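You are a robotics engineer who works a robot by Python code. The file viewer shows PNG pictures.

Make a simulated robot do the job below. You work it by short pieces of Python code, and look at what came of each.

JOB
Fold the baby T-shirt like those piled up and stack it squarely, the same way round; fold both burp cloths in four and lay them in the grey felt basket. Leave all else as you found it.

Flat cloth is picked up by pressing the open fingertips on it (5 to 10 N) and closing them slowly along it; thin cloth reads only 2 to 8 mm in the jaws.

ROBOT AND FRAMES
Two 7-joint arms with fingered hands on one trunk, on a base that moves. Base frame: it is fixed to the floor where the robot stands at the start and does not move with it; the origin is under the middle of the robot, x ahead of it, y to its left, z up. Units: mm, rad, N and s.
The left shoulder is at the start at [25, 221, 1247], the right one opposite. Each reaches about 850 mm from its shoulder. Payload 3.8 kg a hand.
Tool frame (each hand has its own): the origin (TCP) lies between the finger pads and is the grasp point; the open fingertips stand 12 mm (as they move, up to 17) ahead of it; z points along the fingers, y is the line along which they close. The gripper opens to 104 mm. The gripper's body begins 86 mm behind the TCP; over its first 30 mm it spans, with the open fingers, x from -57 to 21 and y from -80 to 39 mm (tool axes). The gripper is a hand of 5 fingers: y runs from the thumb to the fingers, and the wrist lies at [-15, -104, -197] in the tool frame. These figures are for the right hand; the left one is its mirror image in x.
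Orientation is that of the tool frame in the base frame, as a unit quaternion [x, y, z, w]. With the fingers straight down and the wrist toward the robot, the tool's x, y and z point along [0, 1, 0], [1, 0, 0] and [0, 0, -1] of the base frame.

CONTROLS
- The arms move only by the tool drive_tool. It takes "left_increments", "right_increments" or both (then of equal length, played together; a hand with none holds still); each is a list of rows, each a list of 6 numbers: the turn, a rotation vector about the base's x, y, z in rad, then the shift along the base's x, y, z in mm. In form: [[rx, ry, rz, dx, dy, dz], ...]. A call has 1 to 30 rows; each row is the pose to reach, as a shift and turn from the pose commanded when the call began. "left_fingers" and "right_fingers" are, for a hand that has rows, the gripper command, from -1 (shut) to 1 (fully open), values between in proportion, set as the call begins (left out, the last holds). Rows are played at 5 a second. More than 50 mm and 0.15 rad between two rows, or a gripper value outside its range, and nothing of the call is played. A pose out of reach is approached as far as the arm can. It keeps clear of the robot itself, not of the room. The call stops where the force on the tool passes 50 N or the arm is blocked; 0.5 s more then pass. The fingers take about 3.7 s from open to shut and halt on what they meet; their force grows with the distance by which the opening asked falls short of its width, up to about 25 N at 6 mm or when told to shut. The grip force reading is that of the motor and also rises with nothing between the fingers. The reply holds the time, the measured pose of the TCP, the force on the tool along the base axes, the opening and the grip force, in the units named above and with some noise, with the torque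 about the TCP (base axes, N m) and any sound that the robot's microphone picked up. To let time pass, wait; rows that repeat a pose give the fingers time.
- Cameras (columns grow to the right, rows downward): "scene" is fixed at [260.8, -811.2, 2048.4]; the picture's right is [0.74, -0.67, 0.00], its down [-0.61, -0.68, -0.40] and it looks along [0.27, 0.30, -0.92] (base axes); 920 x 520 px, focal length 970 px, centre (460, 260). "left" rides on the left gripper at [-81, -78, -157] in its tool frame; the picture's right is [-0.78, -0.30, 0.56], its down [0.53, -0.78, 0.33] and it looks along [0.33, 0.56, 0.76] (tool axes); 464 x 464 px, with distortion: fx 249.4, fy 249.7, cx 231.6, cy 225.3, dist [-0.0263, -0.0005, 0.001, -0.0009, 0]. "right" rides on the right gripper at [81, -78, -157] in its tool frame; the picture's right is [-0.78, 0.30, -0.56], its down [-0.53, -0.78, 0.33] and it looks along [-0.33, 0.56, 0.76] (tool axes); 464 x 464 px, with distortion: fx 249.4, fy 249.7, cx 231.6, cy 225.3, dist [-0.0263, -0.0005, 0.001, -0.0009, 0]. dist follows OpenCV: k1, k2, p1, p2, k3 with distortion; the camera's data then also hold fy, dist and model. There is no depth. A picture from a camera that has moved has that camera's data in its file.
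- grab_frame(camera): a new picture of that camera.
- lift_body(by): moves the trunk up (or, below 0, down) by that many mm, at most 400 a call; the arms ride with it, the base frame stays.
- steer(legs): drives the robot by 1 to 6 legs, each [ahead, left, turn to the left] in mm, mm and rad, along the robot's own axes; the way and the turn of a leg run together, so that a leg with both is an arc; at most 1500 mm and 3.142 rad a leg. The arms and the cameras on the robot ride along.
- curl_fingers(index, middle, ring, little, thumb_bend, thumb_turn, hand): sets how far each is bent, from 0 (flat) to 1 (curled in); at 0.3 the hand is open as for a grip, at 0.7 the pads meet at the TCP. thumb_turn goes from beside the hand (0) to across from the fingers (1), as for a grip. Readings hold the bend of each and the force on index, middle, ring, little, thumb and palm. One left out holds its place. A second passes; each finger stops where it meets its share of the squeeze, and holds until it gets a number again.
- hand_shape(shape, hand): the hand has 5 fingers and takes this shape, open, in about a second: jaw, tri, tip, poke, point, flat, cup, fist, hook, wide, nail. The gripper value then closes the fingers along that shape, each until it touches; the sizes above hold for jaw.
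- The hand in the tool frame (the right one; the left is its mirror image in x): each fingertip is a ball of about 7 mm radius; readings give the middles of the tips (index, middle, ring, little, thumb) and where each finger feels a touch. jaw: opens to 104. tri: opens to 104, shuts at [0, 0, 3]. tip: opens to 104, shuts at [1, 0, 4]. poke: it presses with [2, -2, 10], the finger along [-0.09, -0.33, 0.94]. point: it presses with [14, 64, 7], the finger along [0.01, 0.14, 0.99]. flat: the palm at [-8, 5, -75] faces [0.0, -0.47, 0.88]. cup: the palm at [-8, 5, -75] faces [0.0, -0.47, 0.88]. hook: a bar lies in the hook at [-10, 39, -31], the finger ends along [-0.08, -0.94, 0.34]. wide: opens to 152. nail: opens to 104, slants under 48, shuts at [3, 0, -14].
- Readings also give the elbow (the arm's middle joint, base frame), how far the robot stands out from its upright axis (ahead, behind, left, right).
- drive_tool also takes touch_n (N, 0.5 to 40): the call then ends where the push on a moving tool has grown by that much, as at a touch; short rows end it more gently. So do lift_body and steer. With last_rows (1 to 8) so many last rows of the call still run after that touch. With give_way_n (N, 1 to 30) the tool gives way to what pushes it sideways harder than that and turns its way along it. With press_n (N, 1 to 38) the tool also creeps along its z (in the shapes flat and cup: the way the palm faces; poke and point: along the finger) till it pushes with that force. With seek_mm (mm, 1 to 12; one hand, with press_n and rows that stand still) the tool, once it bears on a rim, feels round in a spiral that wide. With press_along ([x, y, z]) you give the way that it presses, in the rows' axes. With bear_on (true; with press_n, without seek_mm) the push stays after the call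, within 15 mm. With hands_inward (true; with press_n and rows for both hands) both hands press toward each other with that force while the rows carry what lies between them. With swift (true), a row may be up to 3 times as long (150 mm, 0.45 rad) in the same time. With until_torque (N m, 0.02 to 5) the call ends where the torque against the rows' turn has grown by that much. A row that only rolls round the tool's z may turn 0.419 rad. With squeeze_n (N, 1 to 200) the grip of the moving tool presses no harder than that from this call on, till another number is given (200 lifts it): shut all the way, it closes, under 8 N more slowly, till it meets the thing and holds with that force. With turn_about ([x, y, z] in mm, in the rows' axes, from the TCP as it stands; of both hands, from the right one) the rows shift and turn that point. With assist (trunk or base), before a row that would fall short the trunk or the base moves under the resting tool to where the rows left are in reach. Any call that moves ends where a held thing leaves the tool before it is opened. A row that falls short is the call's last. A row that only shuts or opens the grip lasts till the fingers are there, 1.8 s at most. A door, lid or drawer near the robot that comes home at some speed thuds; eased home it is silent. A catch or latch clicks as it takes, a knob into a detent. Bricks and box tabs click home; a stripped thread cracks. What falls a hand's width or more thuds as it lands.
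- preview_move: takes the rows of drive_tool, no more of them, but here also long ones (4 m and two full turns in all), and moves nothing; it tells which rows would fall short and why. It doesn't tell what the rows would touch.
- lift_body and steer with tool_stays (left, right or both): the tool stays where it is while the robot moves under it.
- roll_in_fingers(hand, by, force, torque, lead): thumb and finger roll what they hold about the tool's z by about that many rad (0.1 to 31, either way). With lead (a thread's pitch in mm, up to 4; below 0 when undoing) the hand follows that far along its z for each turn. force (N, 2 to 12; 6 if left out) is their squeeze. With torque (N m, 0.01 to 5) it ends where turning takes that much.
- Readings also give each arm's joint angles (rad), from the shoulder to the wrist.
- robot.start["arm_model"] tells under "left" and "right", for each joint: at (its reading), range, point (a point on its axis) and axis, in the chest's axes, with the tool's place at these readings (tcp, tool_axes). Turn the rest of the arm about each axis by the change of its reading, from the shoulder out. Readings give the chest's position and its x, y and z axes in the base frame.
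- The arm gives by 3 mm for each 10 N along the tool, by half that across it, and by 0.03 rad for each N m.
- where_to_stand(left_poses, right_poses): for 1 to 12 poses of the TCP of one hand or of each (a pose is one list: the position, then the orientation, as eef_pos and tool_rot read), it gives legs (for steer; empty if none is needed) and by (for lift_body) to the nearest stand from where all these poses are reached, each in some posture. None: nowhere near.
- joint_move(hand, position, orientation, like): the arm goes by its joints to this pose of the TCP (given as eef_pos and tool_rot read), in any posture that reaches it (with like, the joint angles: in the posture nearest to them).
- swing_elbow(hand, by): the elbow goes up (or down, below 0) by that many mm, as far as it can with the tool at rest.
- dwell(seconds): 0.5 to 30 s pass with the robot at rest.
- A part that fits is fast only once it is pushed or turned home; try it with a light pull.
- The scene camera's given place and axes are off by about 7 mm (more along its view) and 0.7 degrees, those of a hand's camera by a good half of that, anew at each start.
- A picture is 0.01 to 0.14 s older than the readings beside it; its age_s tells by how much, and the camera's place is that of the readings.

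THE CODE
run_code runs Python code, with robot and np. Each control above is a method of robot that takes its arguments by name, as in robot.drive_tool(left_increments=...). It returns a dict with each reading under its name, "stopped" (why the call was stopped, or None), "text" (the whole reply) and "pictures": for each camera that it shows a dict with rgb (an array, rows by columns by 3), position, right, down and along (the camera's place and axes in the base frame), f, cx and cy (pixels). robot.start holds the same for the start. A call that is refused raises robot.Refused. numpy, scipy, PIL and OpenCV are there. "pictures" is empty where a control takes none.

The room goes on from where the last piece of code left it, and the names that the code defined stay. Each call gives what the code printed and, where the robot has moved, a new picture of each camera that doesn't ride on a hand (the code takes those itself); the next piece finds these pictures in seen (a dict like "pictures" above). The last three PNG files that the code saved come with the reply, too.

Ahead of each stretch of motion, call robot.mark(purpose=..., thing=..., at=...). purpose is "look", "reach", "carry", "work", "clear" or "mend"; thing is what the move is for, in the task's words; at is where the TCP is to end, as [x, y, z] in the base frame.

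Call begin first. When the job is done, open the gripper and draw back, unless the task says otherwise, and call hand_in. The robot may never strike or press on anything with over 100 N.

Request:
begin()

```text
The code runs in /workdir/runs/start0.
time: 0.0
left_eef_pos: [474.7, -53.2, 1026.1]
left_tool_rot: [0.709, 0.705, 0.001, 0.004]
left_ft_force: [0.0, 0.0, 0.0]
left_moment: [0.0, 0.0, 0.0]
left_width: 103.5
left_grasp_force: 0.1
left_shape: jaw
left_bend: [0.3, 0.3, 0.3, 0.3, 0.3, 0.97]
left_finger forces: [0.0, 0.1, 0.0, 0.0, 0.0, 0.1]
left_fingertips: [[-6.0, 57.8, 2.2], [11.0, 59.2, 4.0], [28.2, 60.3, 0.6], [42.8, 57.1, -19.3], [-0.1, -59.3, 1.9]]
left_joint angles: [0.969, 0.161, -1.007, 1.81, 0.319, -1.801, 1.061]
left_elbow: [266.2, 242.9, 1082.0]
right_eef_pos: [306.0, -422.8, 1019.3]
right_tool_rot: [0.706, 0.708, 0.001, -0.001]
right_ft_force: [0.0, 0.0, 0.0]
right_moment: [0.0, 0.0, 0.0]
right_width: 103.7
right_grasp_force: 0.1
right_shape: jaw
right_bend: [0.3, 0.3, 0.3, 0.3, 0.3, 0.97]
right_finger forces: [0.1, 0.0, 0.0, 0.0, 0.1, 0.0]
right_fingertips: [[6.1, 58.3, 3.0], [-11.8, 58.6, 4.2], [-27.5, 58.9, -0.6], [-42.4, 56.6, -19.3], [1.1, -59.3, 1.9]]
right_joint angles: [0.215, 2.559, -0.901, 2.398, 1.398, 0.065, 0.717]
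right_elbow: [5.0, -400.9, 1478.1]
trunk travel left (down, up): [-320.0, 136.0]
robot x, y, heading: [-1.1, -2.3, -0.001]
stands out: [550.0, 320.0, 310.0, 490.0]
chest position: [-15.3, -0.2, 1249.4]
chest axes: [[0.9987, 0.0, -0.0505], [0.0, 1.0, 0.0001], [0.0505, -0.0001, 0.9987]]
at 0 s; pictures: scene
```

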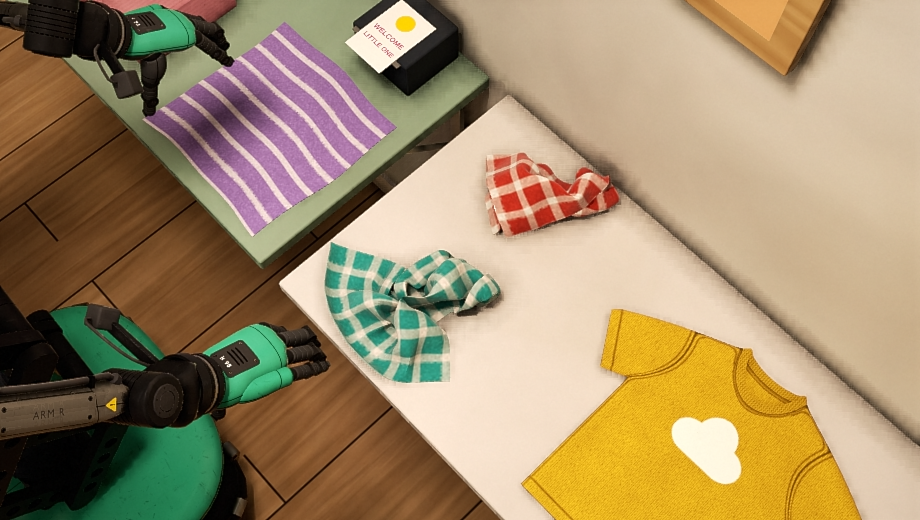

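```python
from PIL import Image
import cv2
def save(p,name,scale=1):
    im=Image.fromarray(p['rgb'])
    if scale!=1: im=im.resize((int(im.width*scale),int(im.height*scale)),Image.LANCZOS)
    im.save(name)
print(robot.start.keys())
for c in ['scene','left','right']:
    r=robot.grab_frame(camera=c)
    print(r['text'])
    p=r['pictures'][c]
    print({k:v for k,v in p.items() if k!='rgb'})
    save(p,c+'.png',2)
print(robot.start['arm_model'])
```

```text
dict_keys(['stopped', 'text', 'time', 'left_eef_pos', 'left_tool_rot', 'left_ft_force', 'left_moment', 'left_width', 'left_grasp_force', 'left_shape', 'left_bend', 'left_finger forces', 'left_fingertips', 'left_joint angles', 'left_elbow', 'right_eef_pos', 'right_tool_rot', 'right_ft_force', 'right_moment', 'right_width', 'right_grasp_force', 'right_shape', 'right_bend', 'right_finger forces', 'right_fingertips', 'right_joint angles', 'right_elbow', 'trunk travel left (down, up)', 'robot x, y, heading', 'stands out', 'chest position', 'chest axes', 'pictures', 'arm_model'])
taken
{'position': array([ 260.8, -811.2, 2048.4]), 'right': array([ 0.7448, -0.6673,  0.    ]), 'down': array([-0.6114, -0.6825, -0.4004]), 'along': array([ 0.2672,  0.2982, -0.9163]), 'f': 970.3, 'cx': 460.0, 'cy': 260.0, 'age_s': 0.117}
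taken
{'position': array([ 395.2, -132.9, 1183.9]), 'right': array([-0.2953, -0.7776, -0.5552]), 'down': array([-0.7715,  0.5369, -0.3414]), 'along': array([ 0.5635,  0.3275, -0.7584]), 'f': 249.4, 'cx': 231.6, 'cy': 225.3, 'fy': 249.7, 'dist': array([-0.0263, -0.0005,  0.001 , -0.0009,  0.    ]), 'model': 'radial', 'age_s': 0.035}
taken
{'position': array([ 228.7, -342. , 1176.9]), 'right': array([ 0.2983, -0.7765,  0.555 ]), 'down': array([-0.7748, -0.5366, -0.3343]), 'along': array([ 0.5574, -0.3303, -0.7617]), 'f': 249.4, 'cx': 231.6, 'cy': 225.3, 'fy': 249.7, 'dist': array([-0.0263, -0.0005,  0.001 , -0.0009,  0.    ]), 'model': 'radial', 'age_s': 0.045}
{'left': {'at': [0.96796, 0.16022, -1.00758, 1.80921, 0.31992, -1.80135, 1.06116], 'range': [[-1.15192, 2.96706], [-0.40143, 2.56563], [-2.56563, 2.56563], [0.03491, 2.51327], [-2.86234, 2.86234], [-2.00713, 2.00713], [-3.00197, 3.00197]], 'point': [[39.8, 152.2, 0.2], [39.8, 221.2, 0.2], [111.1, 235.2, -48.8], [289.5, 243.1, -152.4], [337.9, 152.8, -115.0], [384.7, -36.5, -6.8], [420.3, -36.8, -48.7]], 'axis': [[0.0, -1.0, 0.0001], [0.5668, 0.0001, 0.8238], [-0.8133, -0.1595, 0.5596], [-0.4091, -0.5272, -0.7448], [-0.2101, 0.8487, -0.4853], [-0.6677, -0.4872, -0.5629], [-0.6473, 0.0063, 0.7622]], 'slides': [False, False, False, False, False, False, False], 'tcp': [500.4, -52.9, -197.6], 'tool_axes': [[0.0048, 1.0, -0.0043], [0.9983, -0.0045, 0.0583], [0.0582, -0.0045, -0.9983]]}, 'right': {'at': [0.2145, 2.55883, -0.90094, 2.39896, 1.39818, 0.06388, 0.71803], 'range': [[-1.15192, 2.96706], [-0.40143, 2.56563], [-2.56563, 2.56563], [0.03491, 2.51327], [-2.86234, 2.86234], [-2.00713, 2.00713], [-3.00197, 3.00197]], 'point': [[39.8, -151.9, 0.3], [39.8, -221.0, 0.3], [24.2, -269.2, 71.7], [8.5, -401.0, 229.9], [83.5,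 -430.2, 156.4], [218.1, -438.5, -21.3], [253.4, -438.3, -63.5]], 'axis': [[0.0, -1.0, 0.0001], [-0.977, 0.0, -0.2131], [-0.1779, -0.5503, 0.8158], [0.693, 0.5185, 0.5009], [0.6035, -0.0373, -0.7965], [0.5075, -0.7525, 0.4197], [0.6415, 0.0048, -0.7671]], 'slides': [False, False, False, False, False, False, False], 'tcp': [332.4, -422.5, -212.9], 'tool_axes': [[-0.0037, 1.0, 0.0031], [0.9987, 0.0035, 0.0507], [0.0507, 0.0033, -0.9987]]}}
at 0 s; pictures: scene.png, left.png, right.png
```

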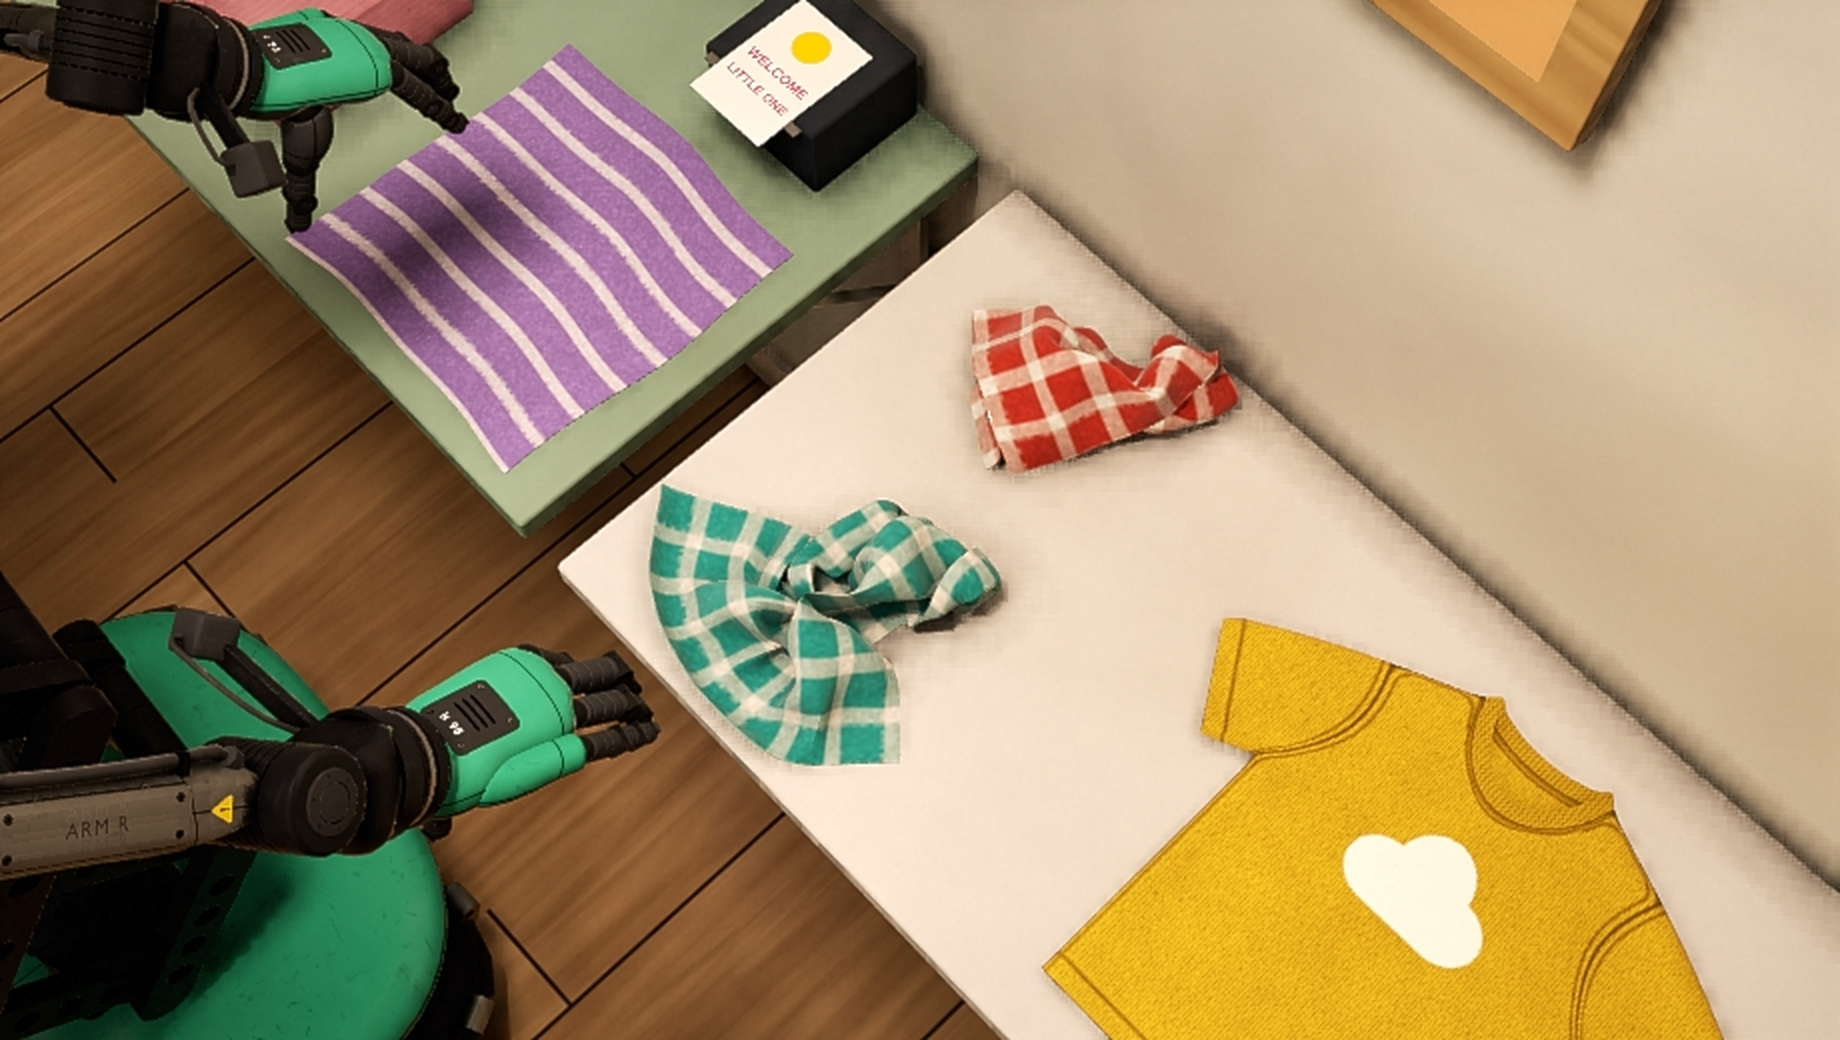

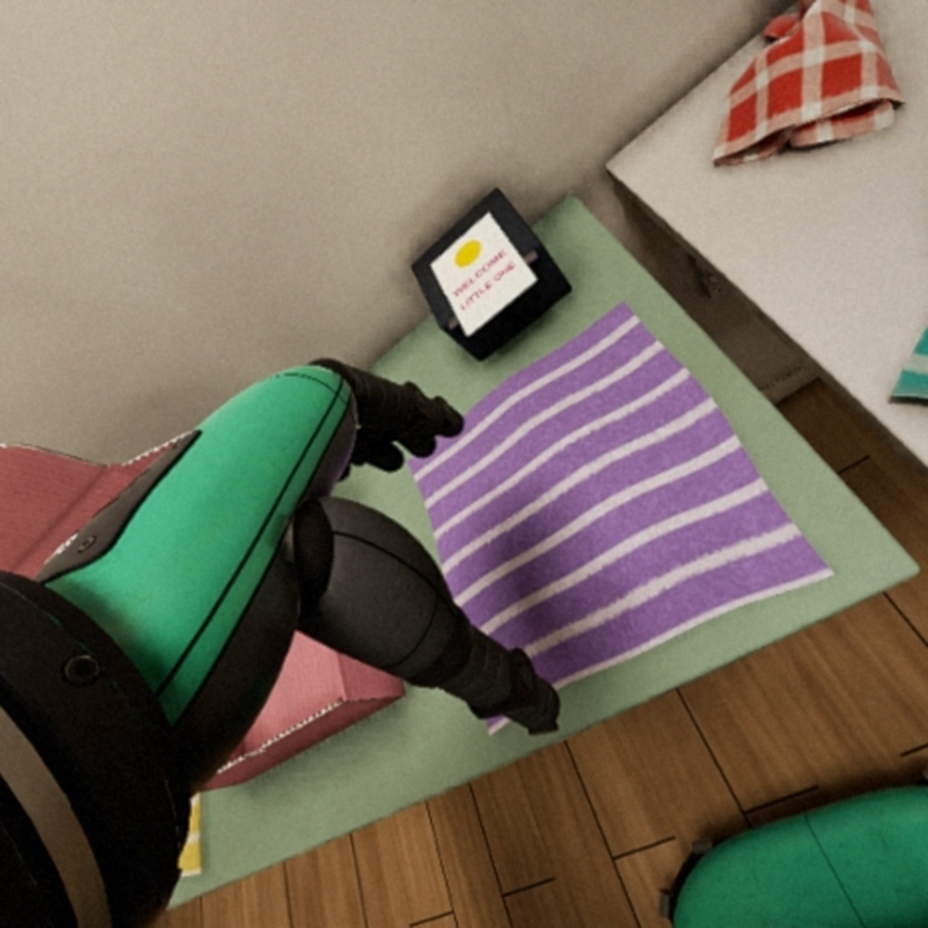

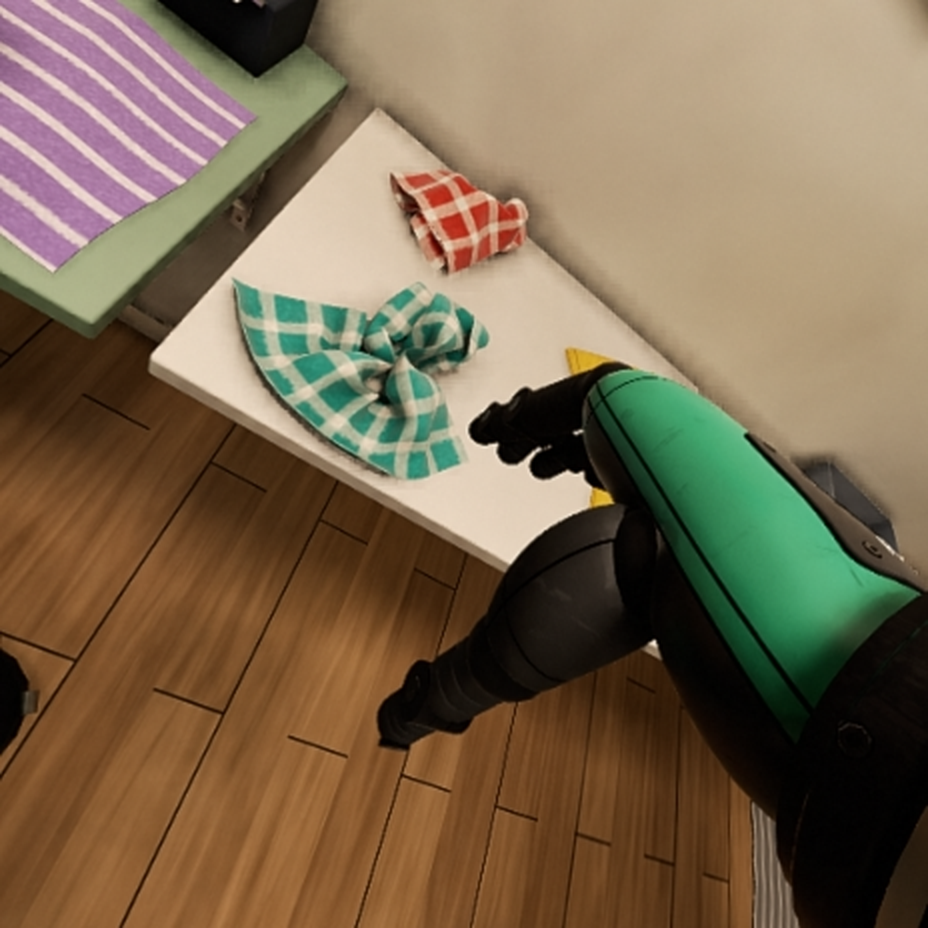

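```python
from scipy.spatial.transform import Rotation as Rot
def ray(p,u,v):
    if 'dist' in p:
        K=np.array([[p['f'],0,p['cx']],[0,p['fy'],p['cy']],[0,0,1]])
        x,y=cv2.undistortPoints(np.array([[[u,v]]],float),K,np.array(p['dist'],float))[0,0]
    else:
        x,y=(u-p['cx'])/p['f'],(v-p['cy'])/p['f']
    d=np.array(p['along'])+x*np.array(p['right'])+y*np.array(p['down'])
    return np.array(p['position'],float),d/np.linalg.norm(d)
def onz(p,u,v,z):
    o,d=ray(p,u,v); return o+d*(z-o[2])/d[2]
def tri(*obs):
    A=np.zeros((3,3));b=np.zeros(3);R=[]
    for p,u,v in obs:
        o,d=ray(p,u,v);M=np.eye(3)-np.outer(d,d);A+=M;b+=M@o;R.append((o,M))
    X=np.linalg.solve(A,b)
    return X.round(1),[round(float(np.linalg.norm(M@(X-o))),1) for o,M in R]
def proj(p,X):
    X=np.asarray(X,float)-np.array(p['position'])
    z=X@np.array(p['along']);x=X@np.array(p['right'])/z;y=X@np.array(p['down'])/z
    if 'dist' in p:
        k1,k2,p1,p2,k3=p['dist'];r2=x*x+y*y;f=1+k1*r2+k2*r2*r2
        x,y=x*f+2*p1*x*y+p2*(r2+2*x*x),y*f+p1*(r2+2*y*y)+2*p2*x*y
        bad=(z<=0)|(r2>3)
        return np.where(bad,-1e4,x*p['f']+p['cx']),np.where(bad,-1e4,y*p['fy']+p['cy'])
    return x*p['f']+p['cx'],y*p['f']+p['cy']
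def ortho(p,z,x0,x1,y0,y1,s=2,name=None,grid=50):
    # picture up = +x, picture left = +y
    xs=np.arange(x1,x0,-1/s);ys=np.arange(y1,y0,-1/s)
    XX,YY=np.meshgrid(xs,ys,indexing='ij')
    P=np.stack([XX,YY,np.full_like(XX,z)],-1)
    u,v=proj(p,P)
    im=cv2.remap(p['rgb'],u.astype(np.float32),v.astype(np.float32),cv2.INTER_CUBIC)
    im=np.ascontiguousarray(im)
    if grid:
        ov=im.copy()
        for x in range(int(np.ceil(x0/grid))*grid,int(x1)+1,grid):
            r=int((x1-x)*s);cv2.line(ov,(0,r),(im.shape[1],r),(0,0,255),1)
        for y in range(int(np.ceil(y0/grid))*grid,int(y1)+1,grid):
            c=int((y1-y)*s);cv2.line(ov,(c,0),(c,im.shape[0]),(0,0,255),1)
        im=cv2.addWeighted(ov,0.35,im,0.65,0)
        for x in range(int(np.ceil(x0/grid))*grid,int(x1)+1,grid):
            cv2.putText(im,str(x),(2,int((x1-x)*s)-2),0,0.45,(0,0,255),1)
        for y in range(int(np.ceil(y0/grid))*grid,int(y1)+1,grid):
            cv2.putText(im,str(y),(int((y1-y)*s)+2,12),0,0.45,(0,0,255),1)
    if name: Image.fromarray(im).save(name)
    return im
def grab(c): return robot.grab_frame(camera=c)['pictures'][c]
S0,L0,R0=grab('scene'),grab('left'),grab('right')
print('white far-left corner',tri((S0,509,95),(L0,303,83),(R0,189.5,53.5)))
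print('white near-left corner',tri((S0,279,283),(R0,75,179)))
print('green near right',tri((S0,262,264),(L0,459,284),(R0,45,163)))
print('green far right',tri((S0,489,77),(L0,288,98),(R0,173,42)))
print('purple',tri((S0,254,236),(L0,416,286),(R0,28,135)),tri((S0,397,128),(L0,312,151),(R0,128,60)))
print('teal corner',tri((S0,331,242),(L0,445,200),(R0,116,139)))
print('sleeve corner',tri((S0,612,309),(R0,283,174)))
```

```text
white far-left corner (array([ 867.7, -241.6,  801.4]), [10.0, 10.1, 8.3])
white near-left corner (array([ 419.6, -247.8,  778.7]), [6.0, 6.0])
green near right (array([ 419.4, -209.6,  783.5]), [7.0, 6.5, 9.4])
green far right (array([ 865.5, -198.3,  798.5]), [7.2, 9.6, 10.2])
purple (array([ 437. , -170.4,  792. ]), [7.8, 5.2, 8.1]) (array([ 704.4, -171.6,  797.8]), [9.2, 10.3, 8.5])
teal corner (array([ 510.5, -258.8,  806.5]), [7.0, 5.0, 6.7])
sleeve corner (array([ 736.3, -594.7,  796.4]), [4.8, 4.8])
at 0 s; pictures: none, as the robot has not moved
```

```python
ortho(S0,795,300,1000,-1200,300,1,'o1.png',100)
ortho(L0,795,200,1000,-600,900,1,'o2.png',100)
ortho(R0,795,0,1000,-2000,0,0.8,'o3.png',100)
```

```text
at 0 s; pictures: o1.png, o2.png, o3.png
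```

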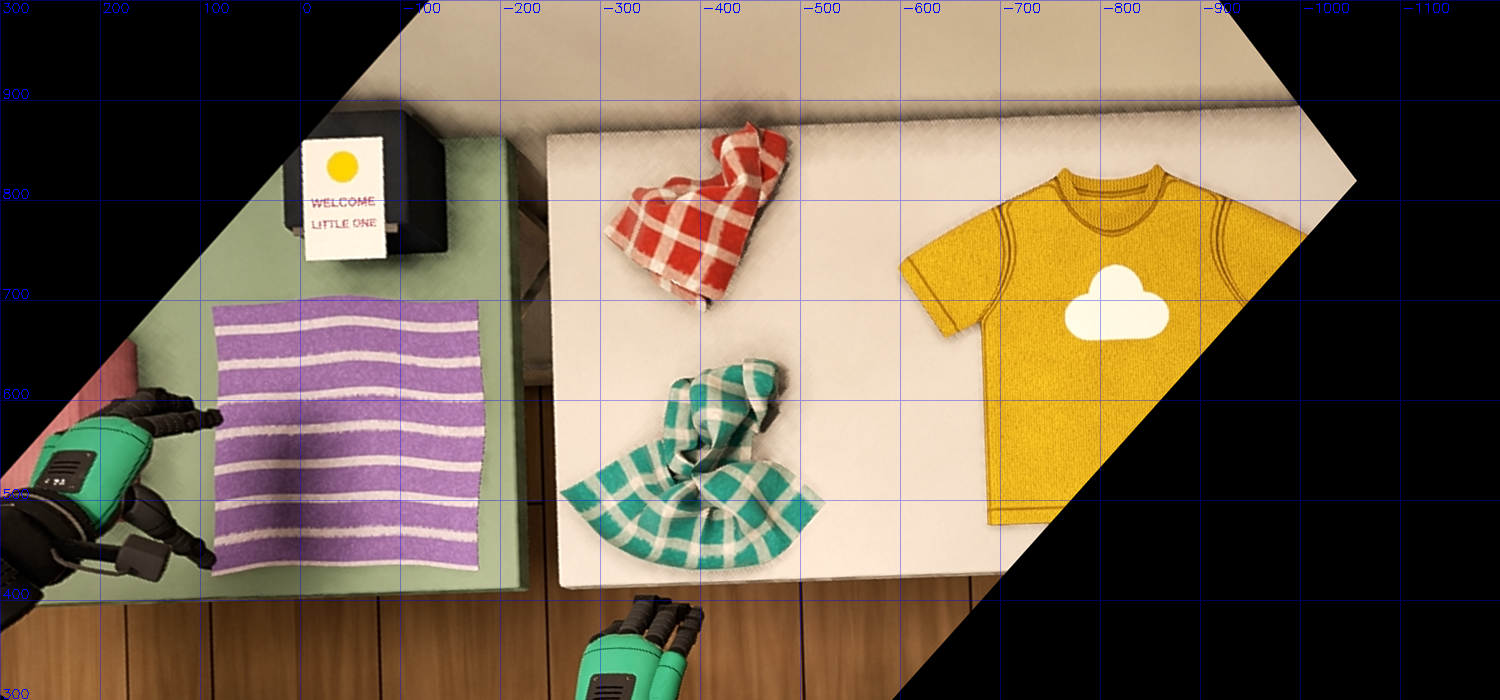

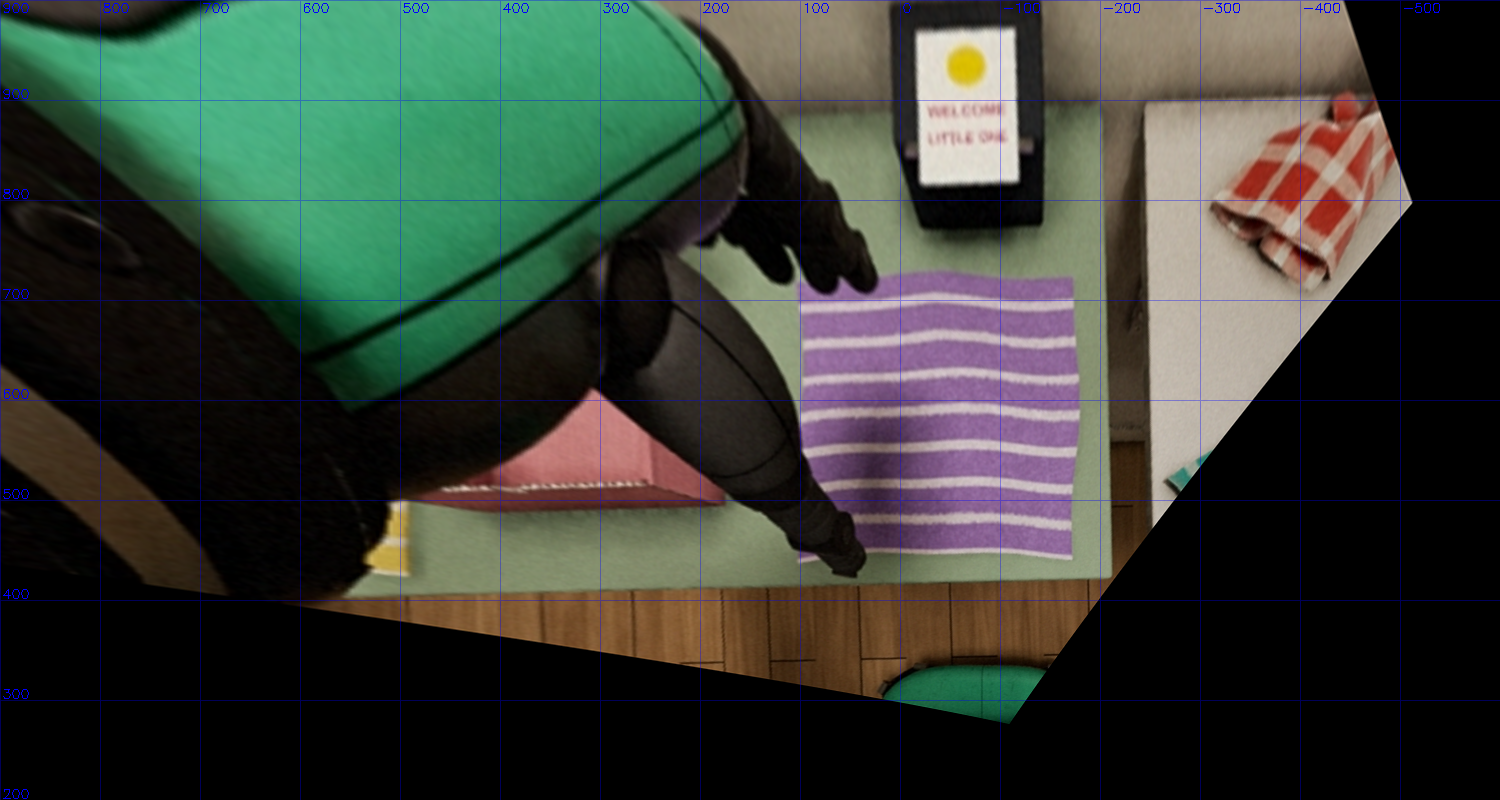

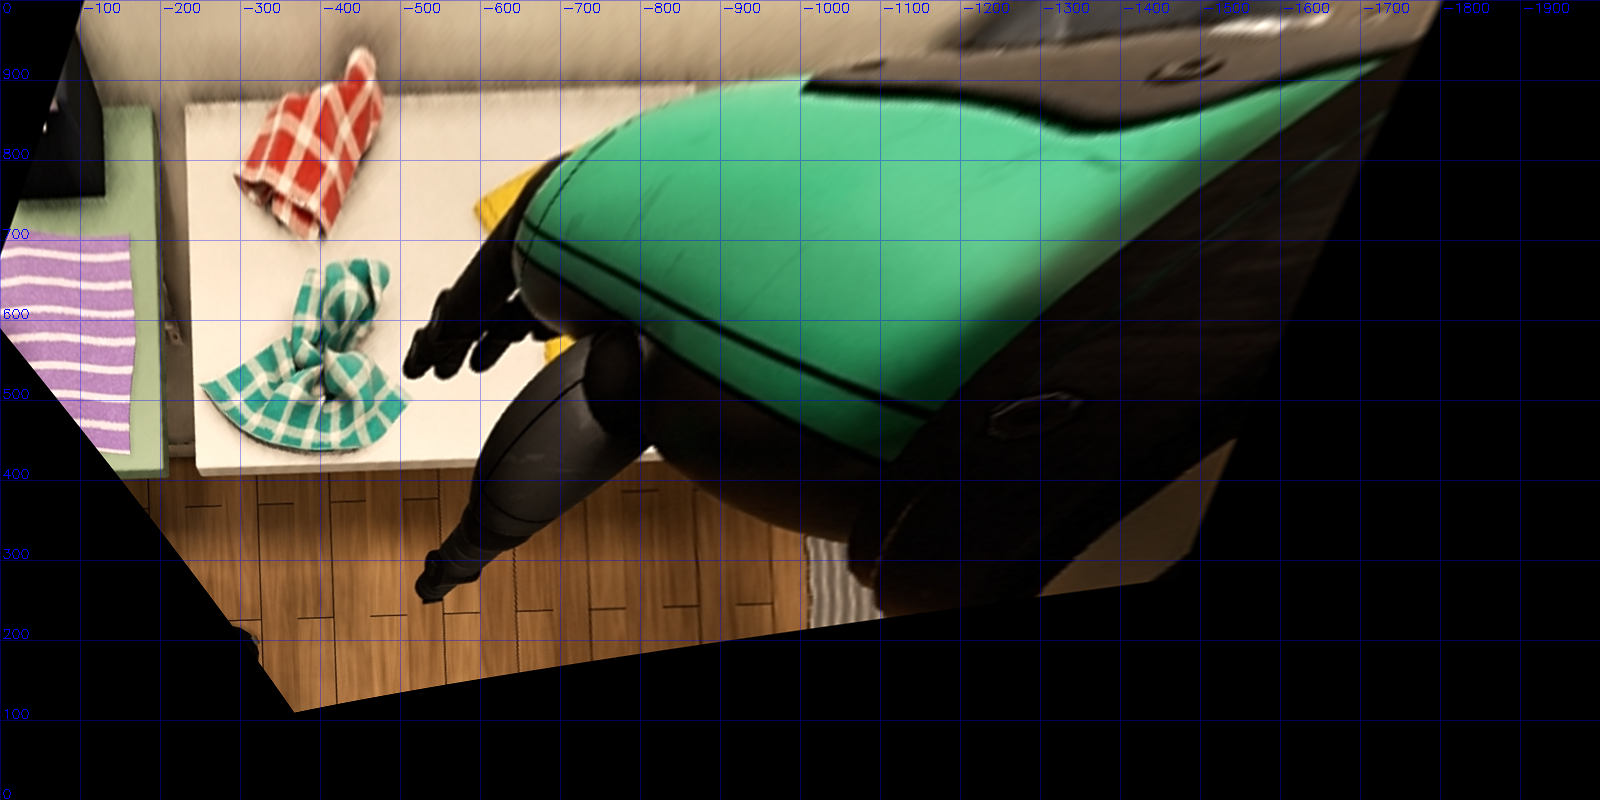

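```python
robot.mark(purpose="reach",thing="baby T-shirt",at=[605,-855,1026])
r=robot.steer(legs=[[135,-812,0.03]])
print(r['text'])
L1,R1=grab('left'),grab('right')
save(L1,'left.png',2);save(R1,'right.png',2)
ortho(R1,795,300,1000,-1800,-700,1.4,'o3.png',100)
```

```text
time: 5.2
left_eef_pos: [615.4, -862.8, 1026.2]
left_tool_rot: [0.703, 0.711, 0.001, 0.004]
left_ft_force: [0.1, -0.1, -0.5]
left_moment: [0.01, -0.02, 0.01]
left_width: 103.5
left_grasp_force: 0.1
left_shape: jaw
left_bend: [0.3, 0.3, 0.3, 0.3, 0.3, 0.97]
left_finger forces: [0.0, 0.1, 0.1, 0.0, 0.0, 0.0]
left_fingertips: [[-6.0, 57.8, 2.2], [11.0, 59.2, 4.0], [28.2, 60.3, 0.6], [42.8, 57.1, -19.3], [-0.1, -59.3, 1.9]]
left_joint angles: [0.969, 0.161, -1.007, 1.81, 0.319, -1.801, 1.061]
left_elbow: [403.0, -571.0, 1082.1]
right_eef_pos: [453.2, -1235.3, 1019.2]
right_tool_rot: [0.7, 0.714, 0.001, -0.001]
right_ft_force: [0.0, 0.1, 0.3]
right_moment: [-0.02, 0.02, -0.01]
right_width: 103.7
right_grasp_force: 0.0
right_shape: jaw
right_bend: [0.3, 0.3, 0.3, 0.3, 0.3, 0.97]
right_finger forces: [0.1, 0.0, 0.0, 0.0, 0.0, 0.0]
right_fingertips: [[6.1, 58.3, 3.0], [-11.8, 58.6, 4.2], [-27.5, 58.9, -0.6], [-42.4, 56.6, -19.3], [1.1, -59.3, 1.9]]
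right_joint angles: [0.216, 2.555, -0.901, 2.398, 1.398, 0.061, 0.716]
right_elbow: [151.0, -1220.0, 1478.1]
trunk travel left (down, up): [-320.0, 136.0]
robot x, y, heading: [145.7, -820.0, 0.018]
stands out: [550.0, 340.0, 310.0, 490.0]
chest position: [125.2, -817.6, 1249.1]
chest axes: [[0.9986, 0.016, -0.0505], [-0.0161, 0.9999, -0.0005], [0.0505, 0.0013, 0.9987]]
at 5 s; pictures: scene, left.png, right.png, o3.png
```

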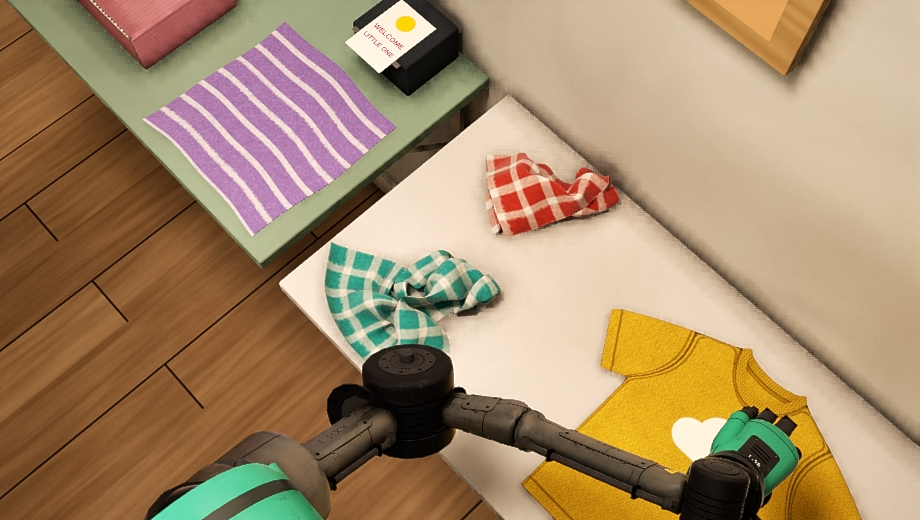

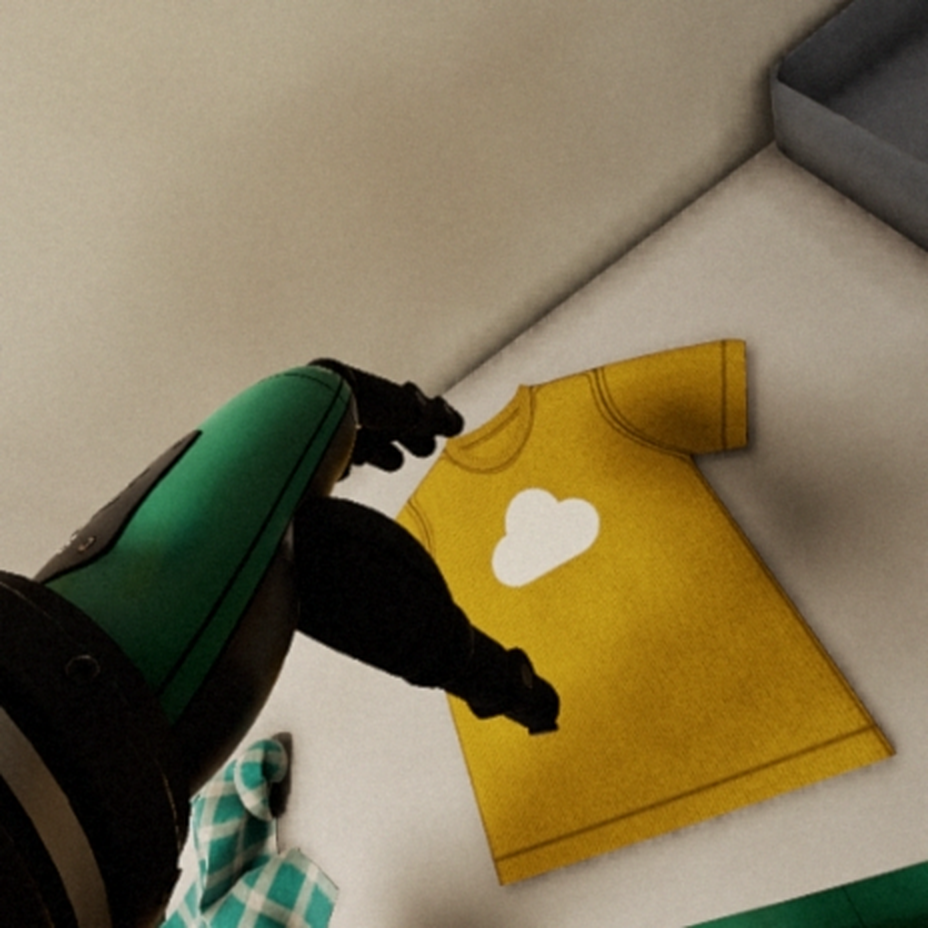

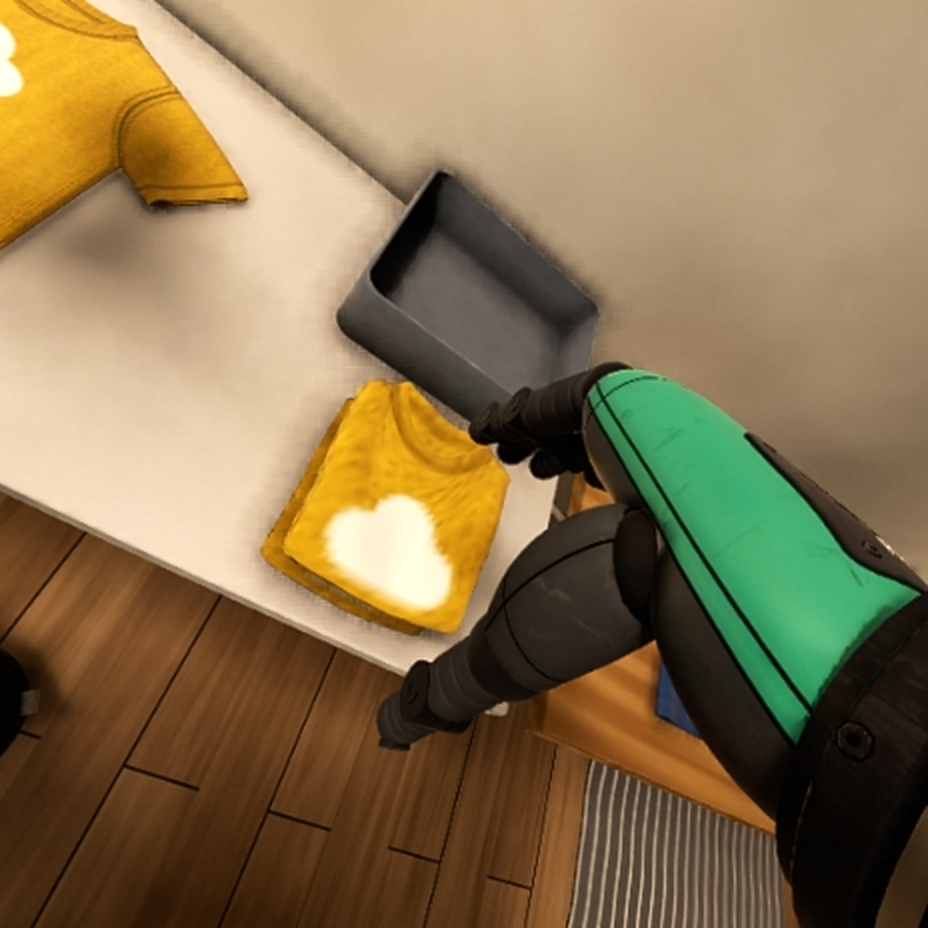

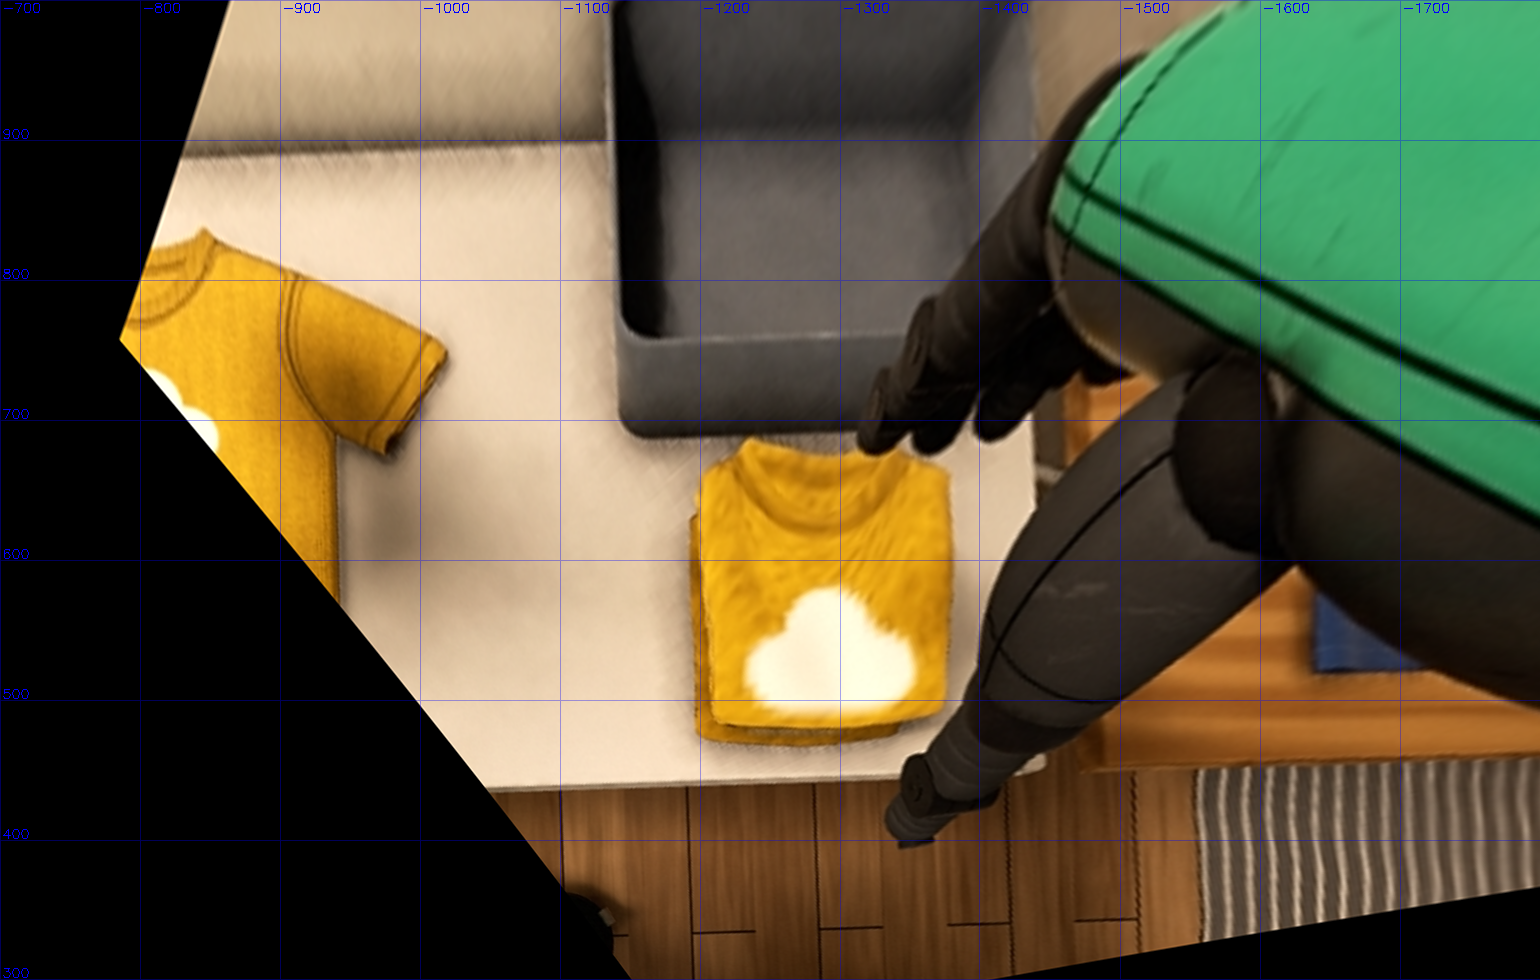

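```python
def crop(p,u0,v0,u1,v1,s,name,gain=1):
    a=np.clip(p['rgb'][v0:v1,u0:u1].astype(float)*gain,0,255).astype(np.uint8)
    Image.fromarray(a).resize((int((u1-u0)*s),int((v1-v0)*s)),Image.BICUBIC).save(name)
def avg(c,n=6):
    ps=[grab(c) for _ in range(n)]
    p=dict(ps[0]);p['rgb']=np.mean([q['rgb'] for q in ps],0).round().astype(np.uint8);return p
R1=avg('right');L1=avg('left')
crop(R1,120,175,270,330,7,'a.png')
crop(S0,580,290,900,520,4,'b.png')
ortho(L1,795,400,950,-1250,-500,2,'o2.png',50)
```

```text
at 5 s; pictures: a.png, b.png, o2.png
```

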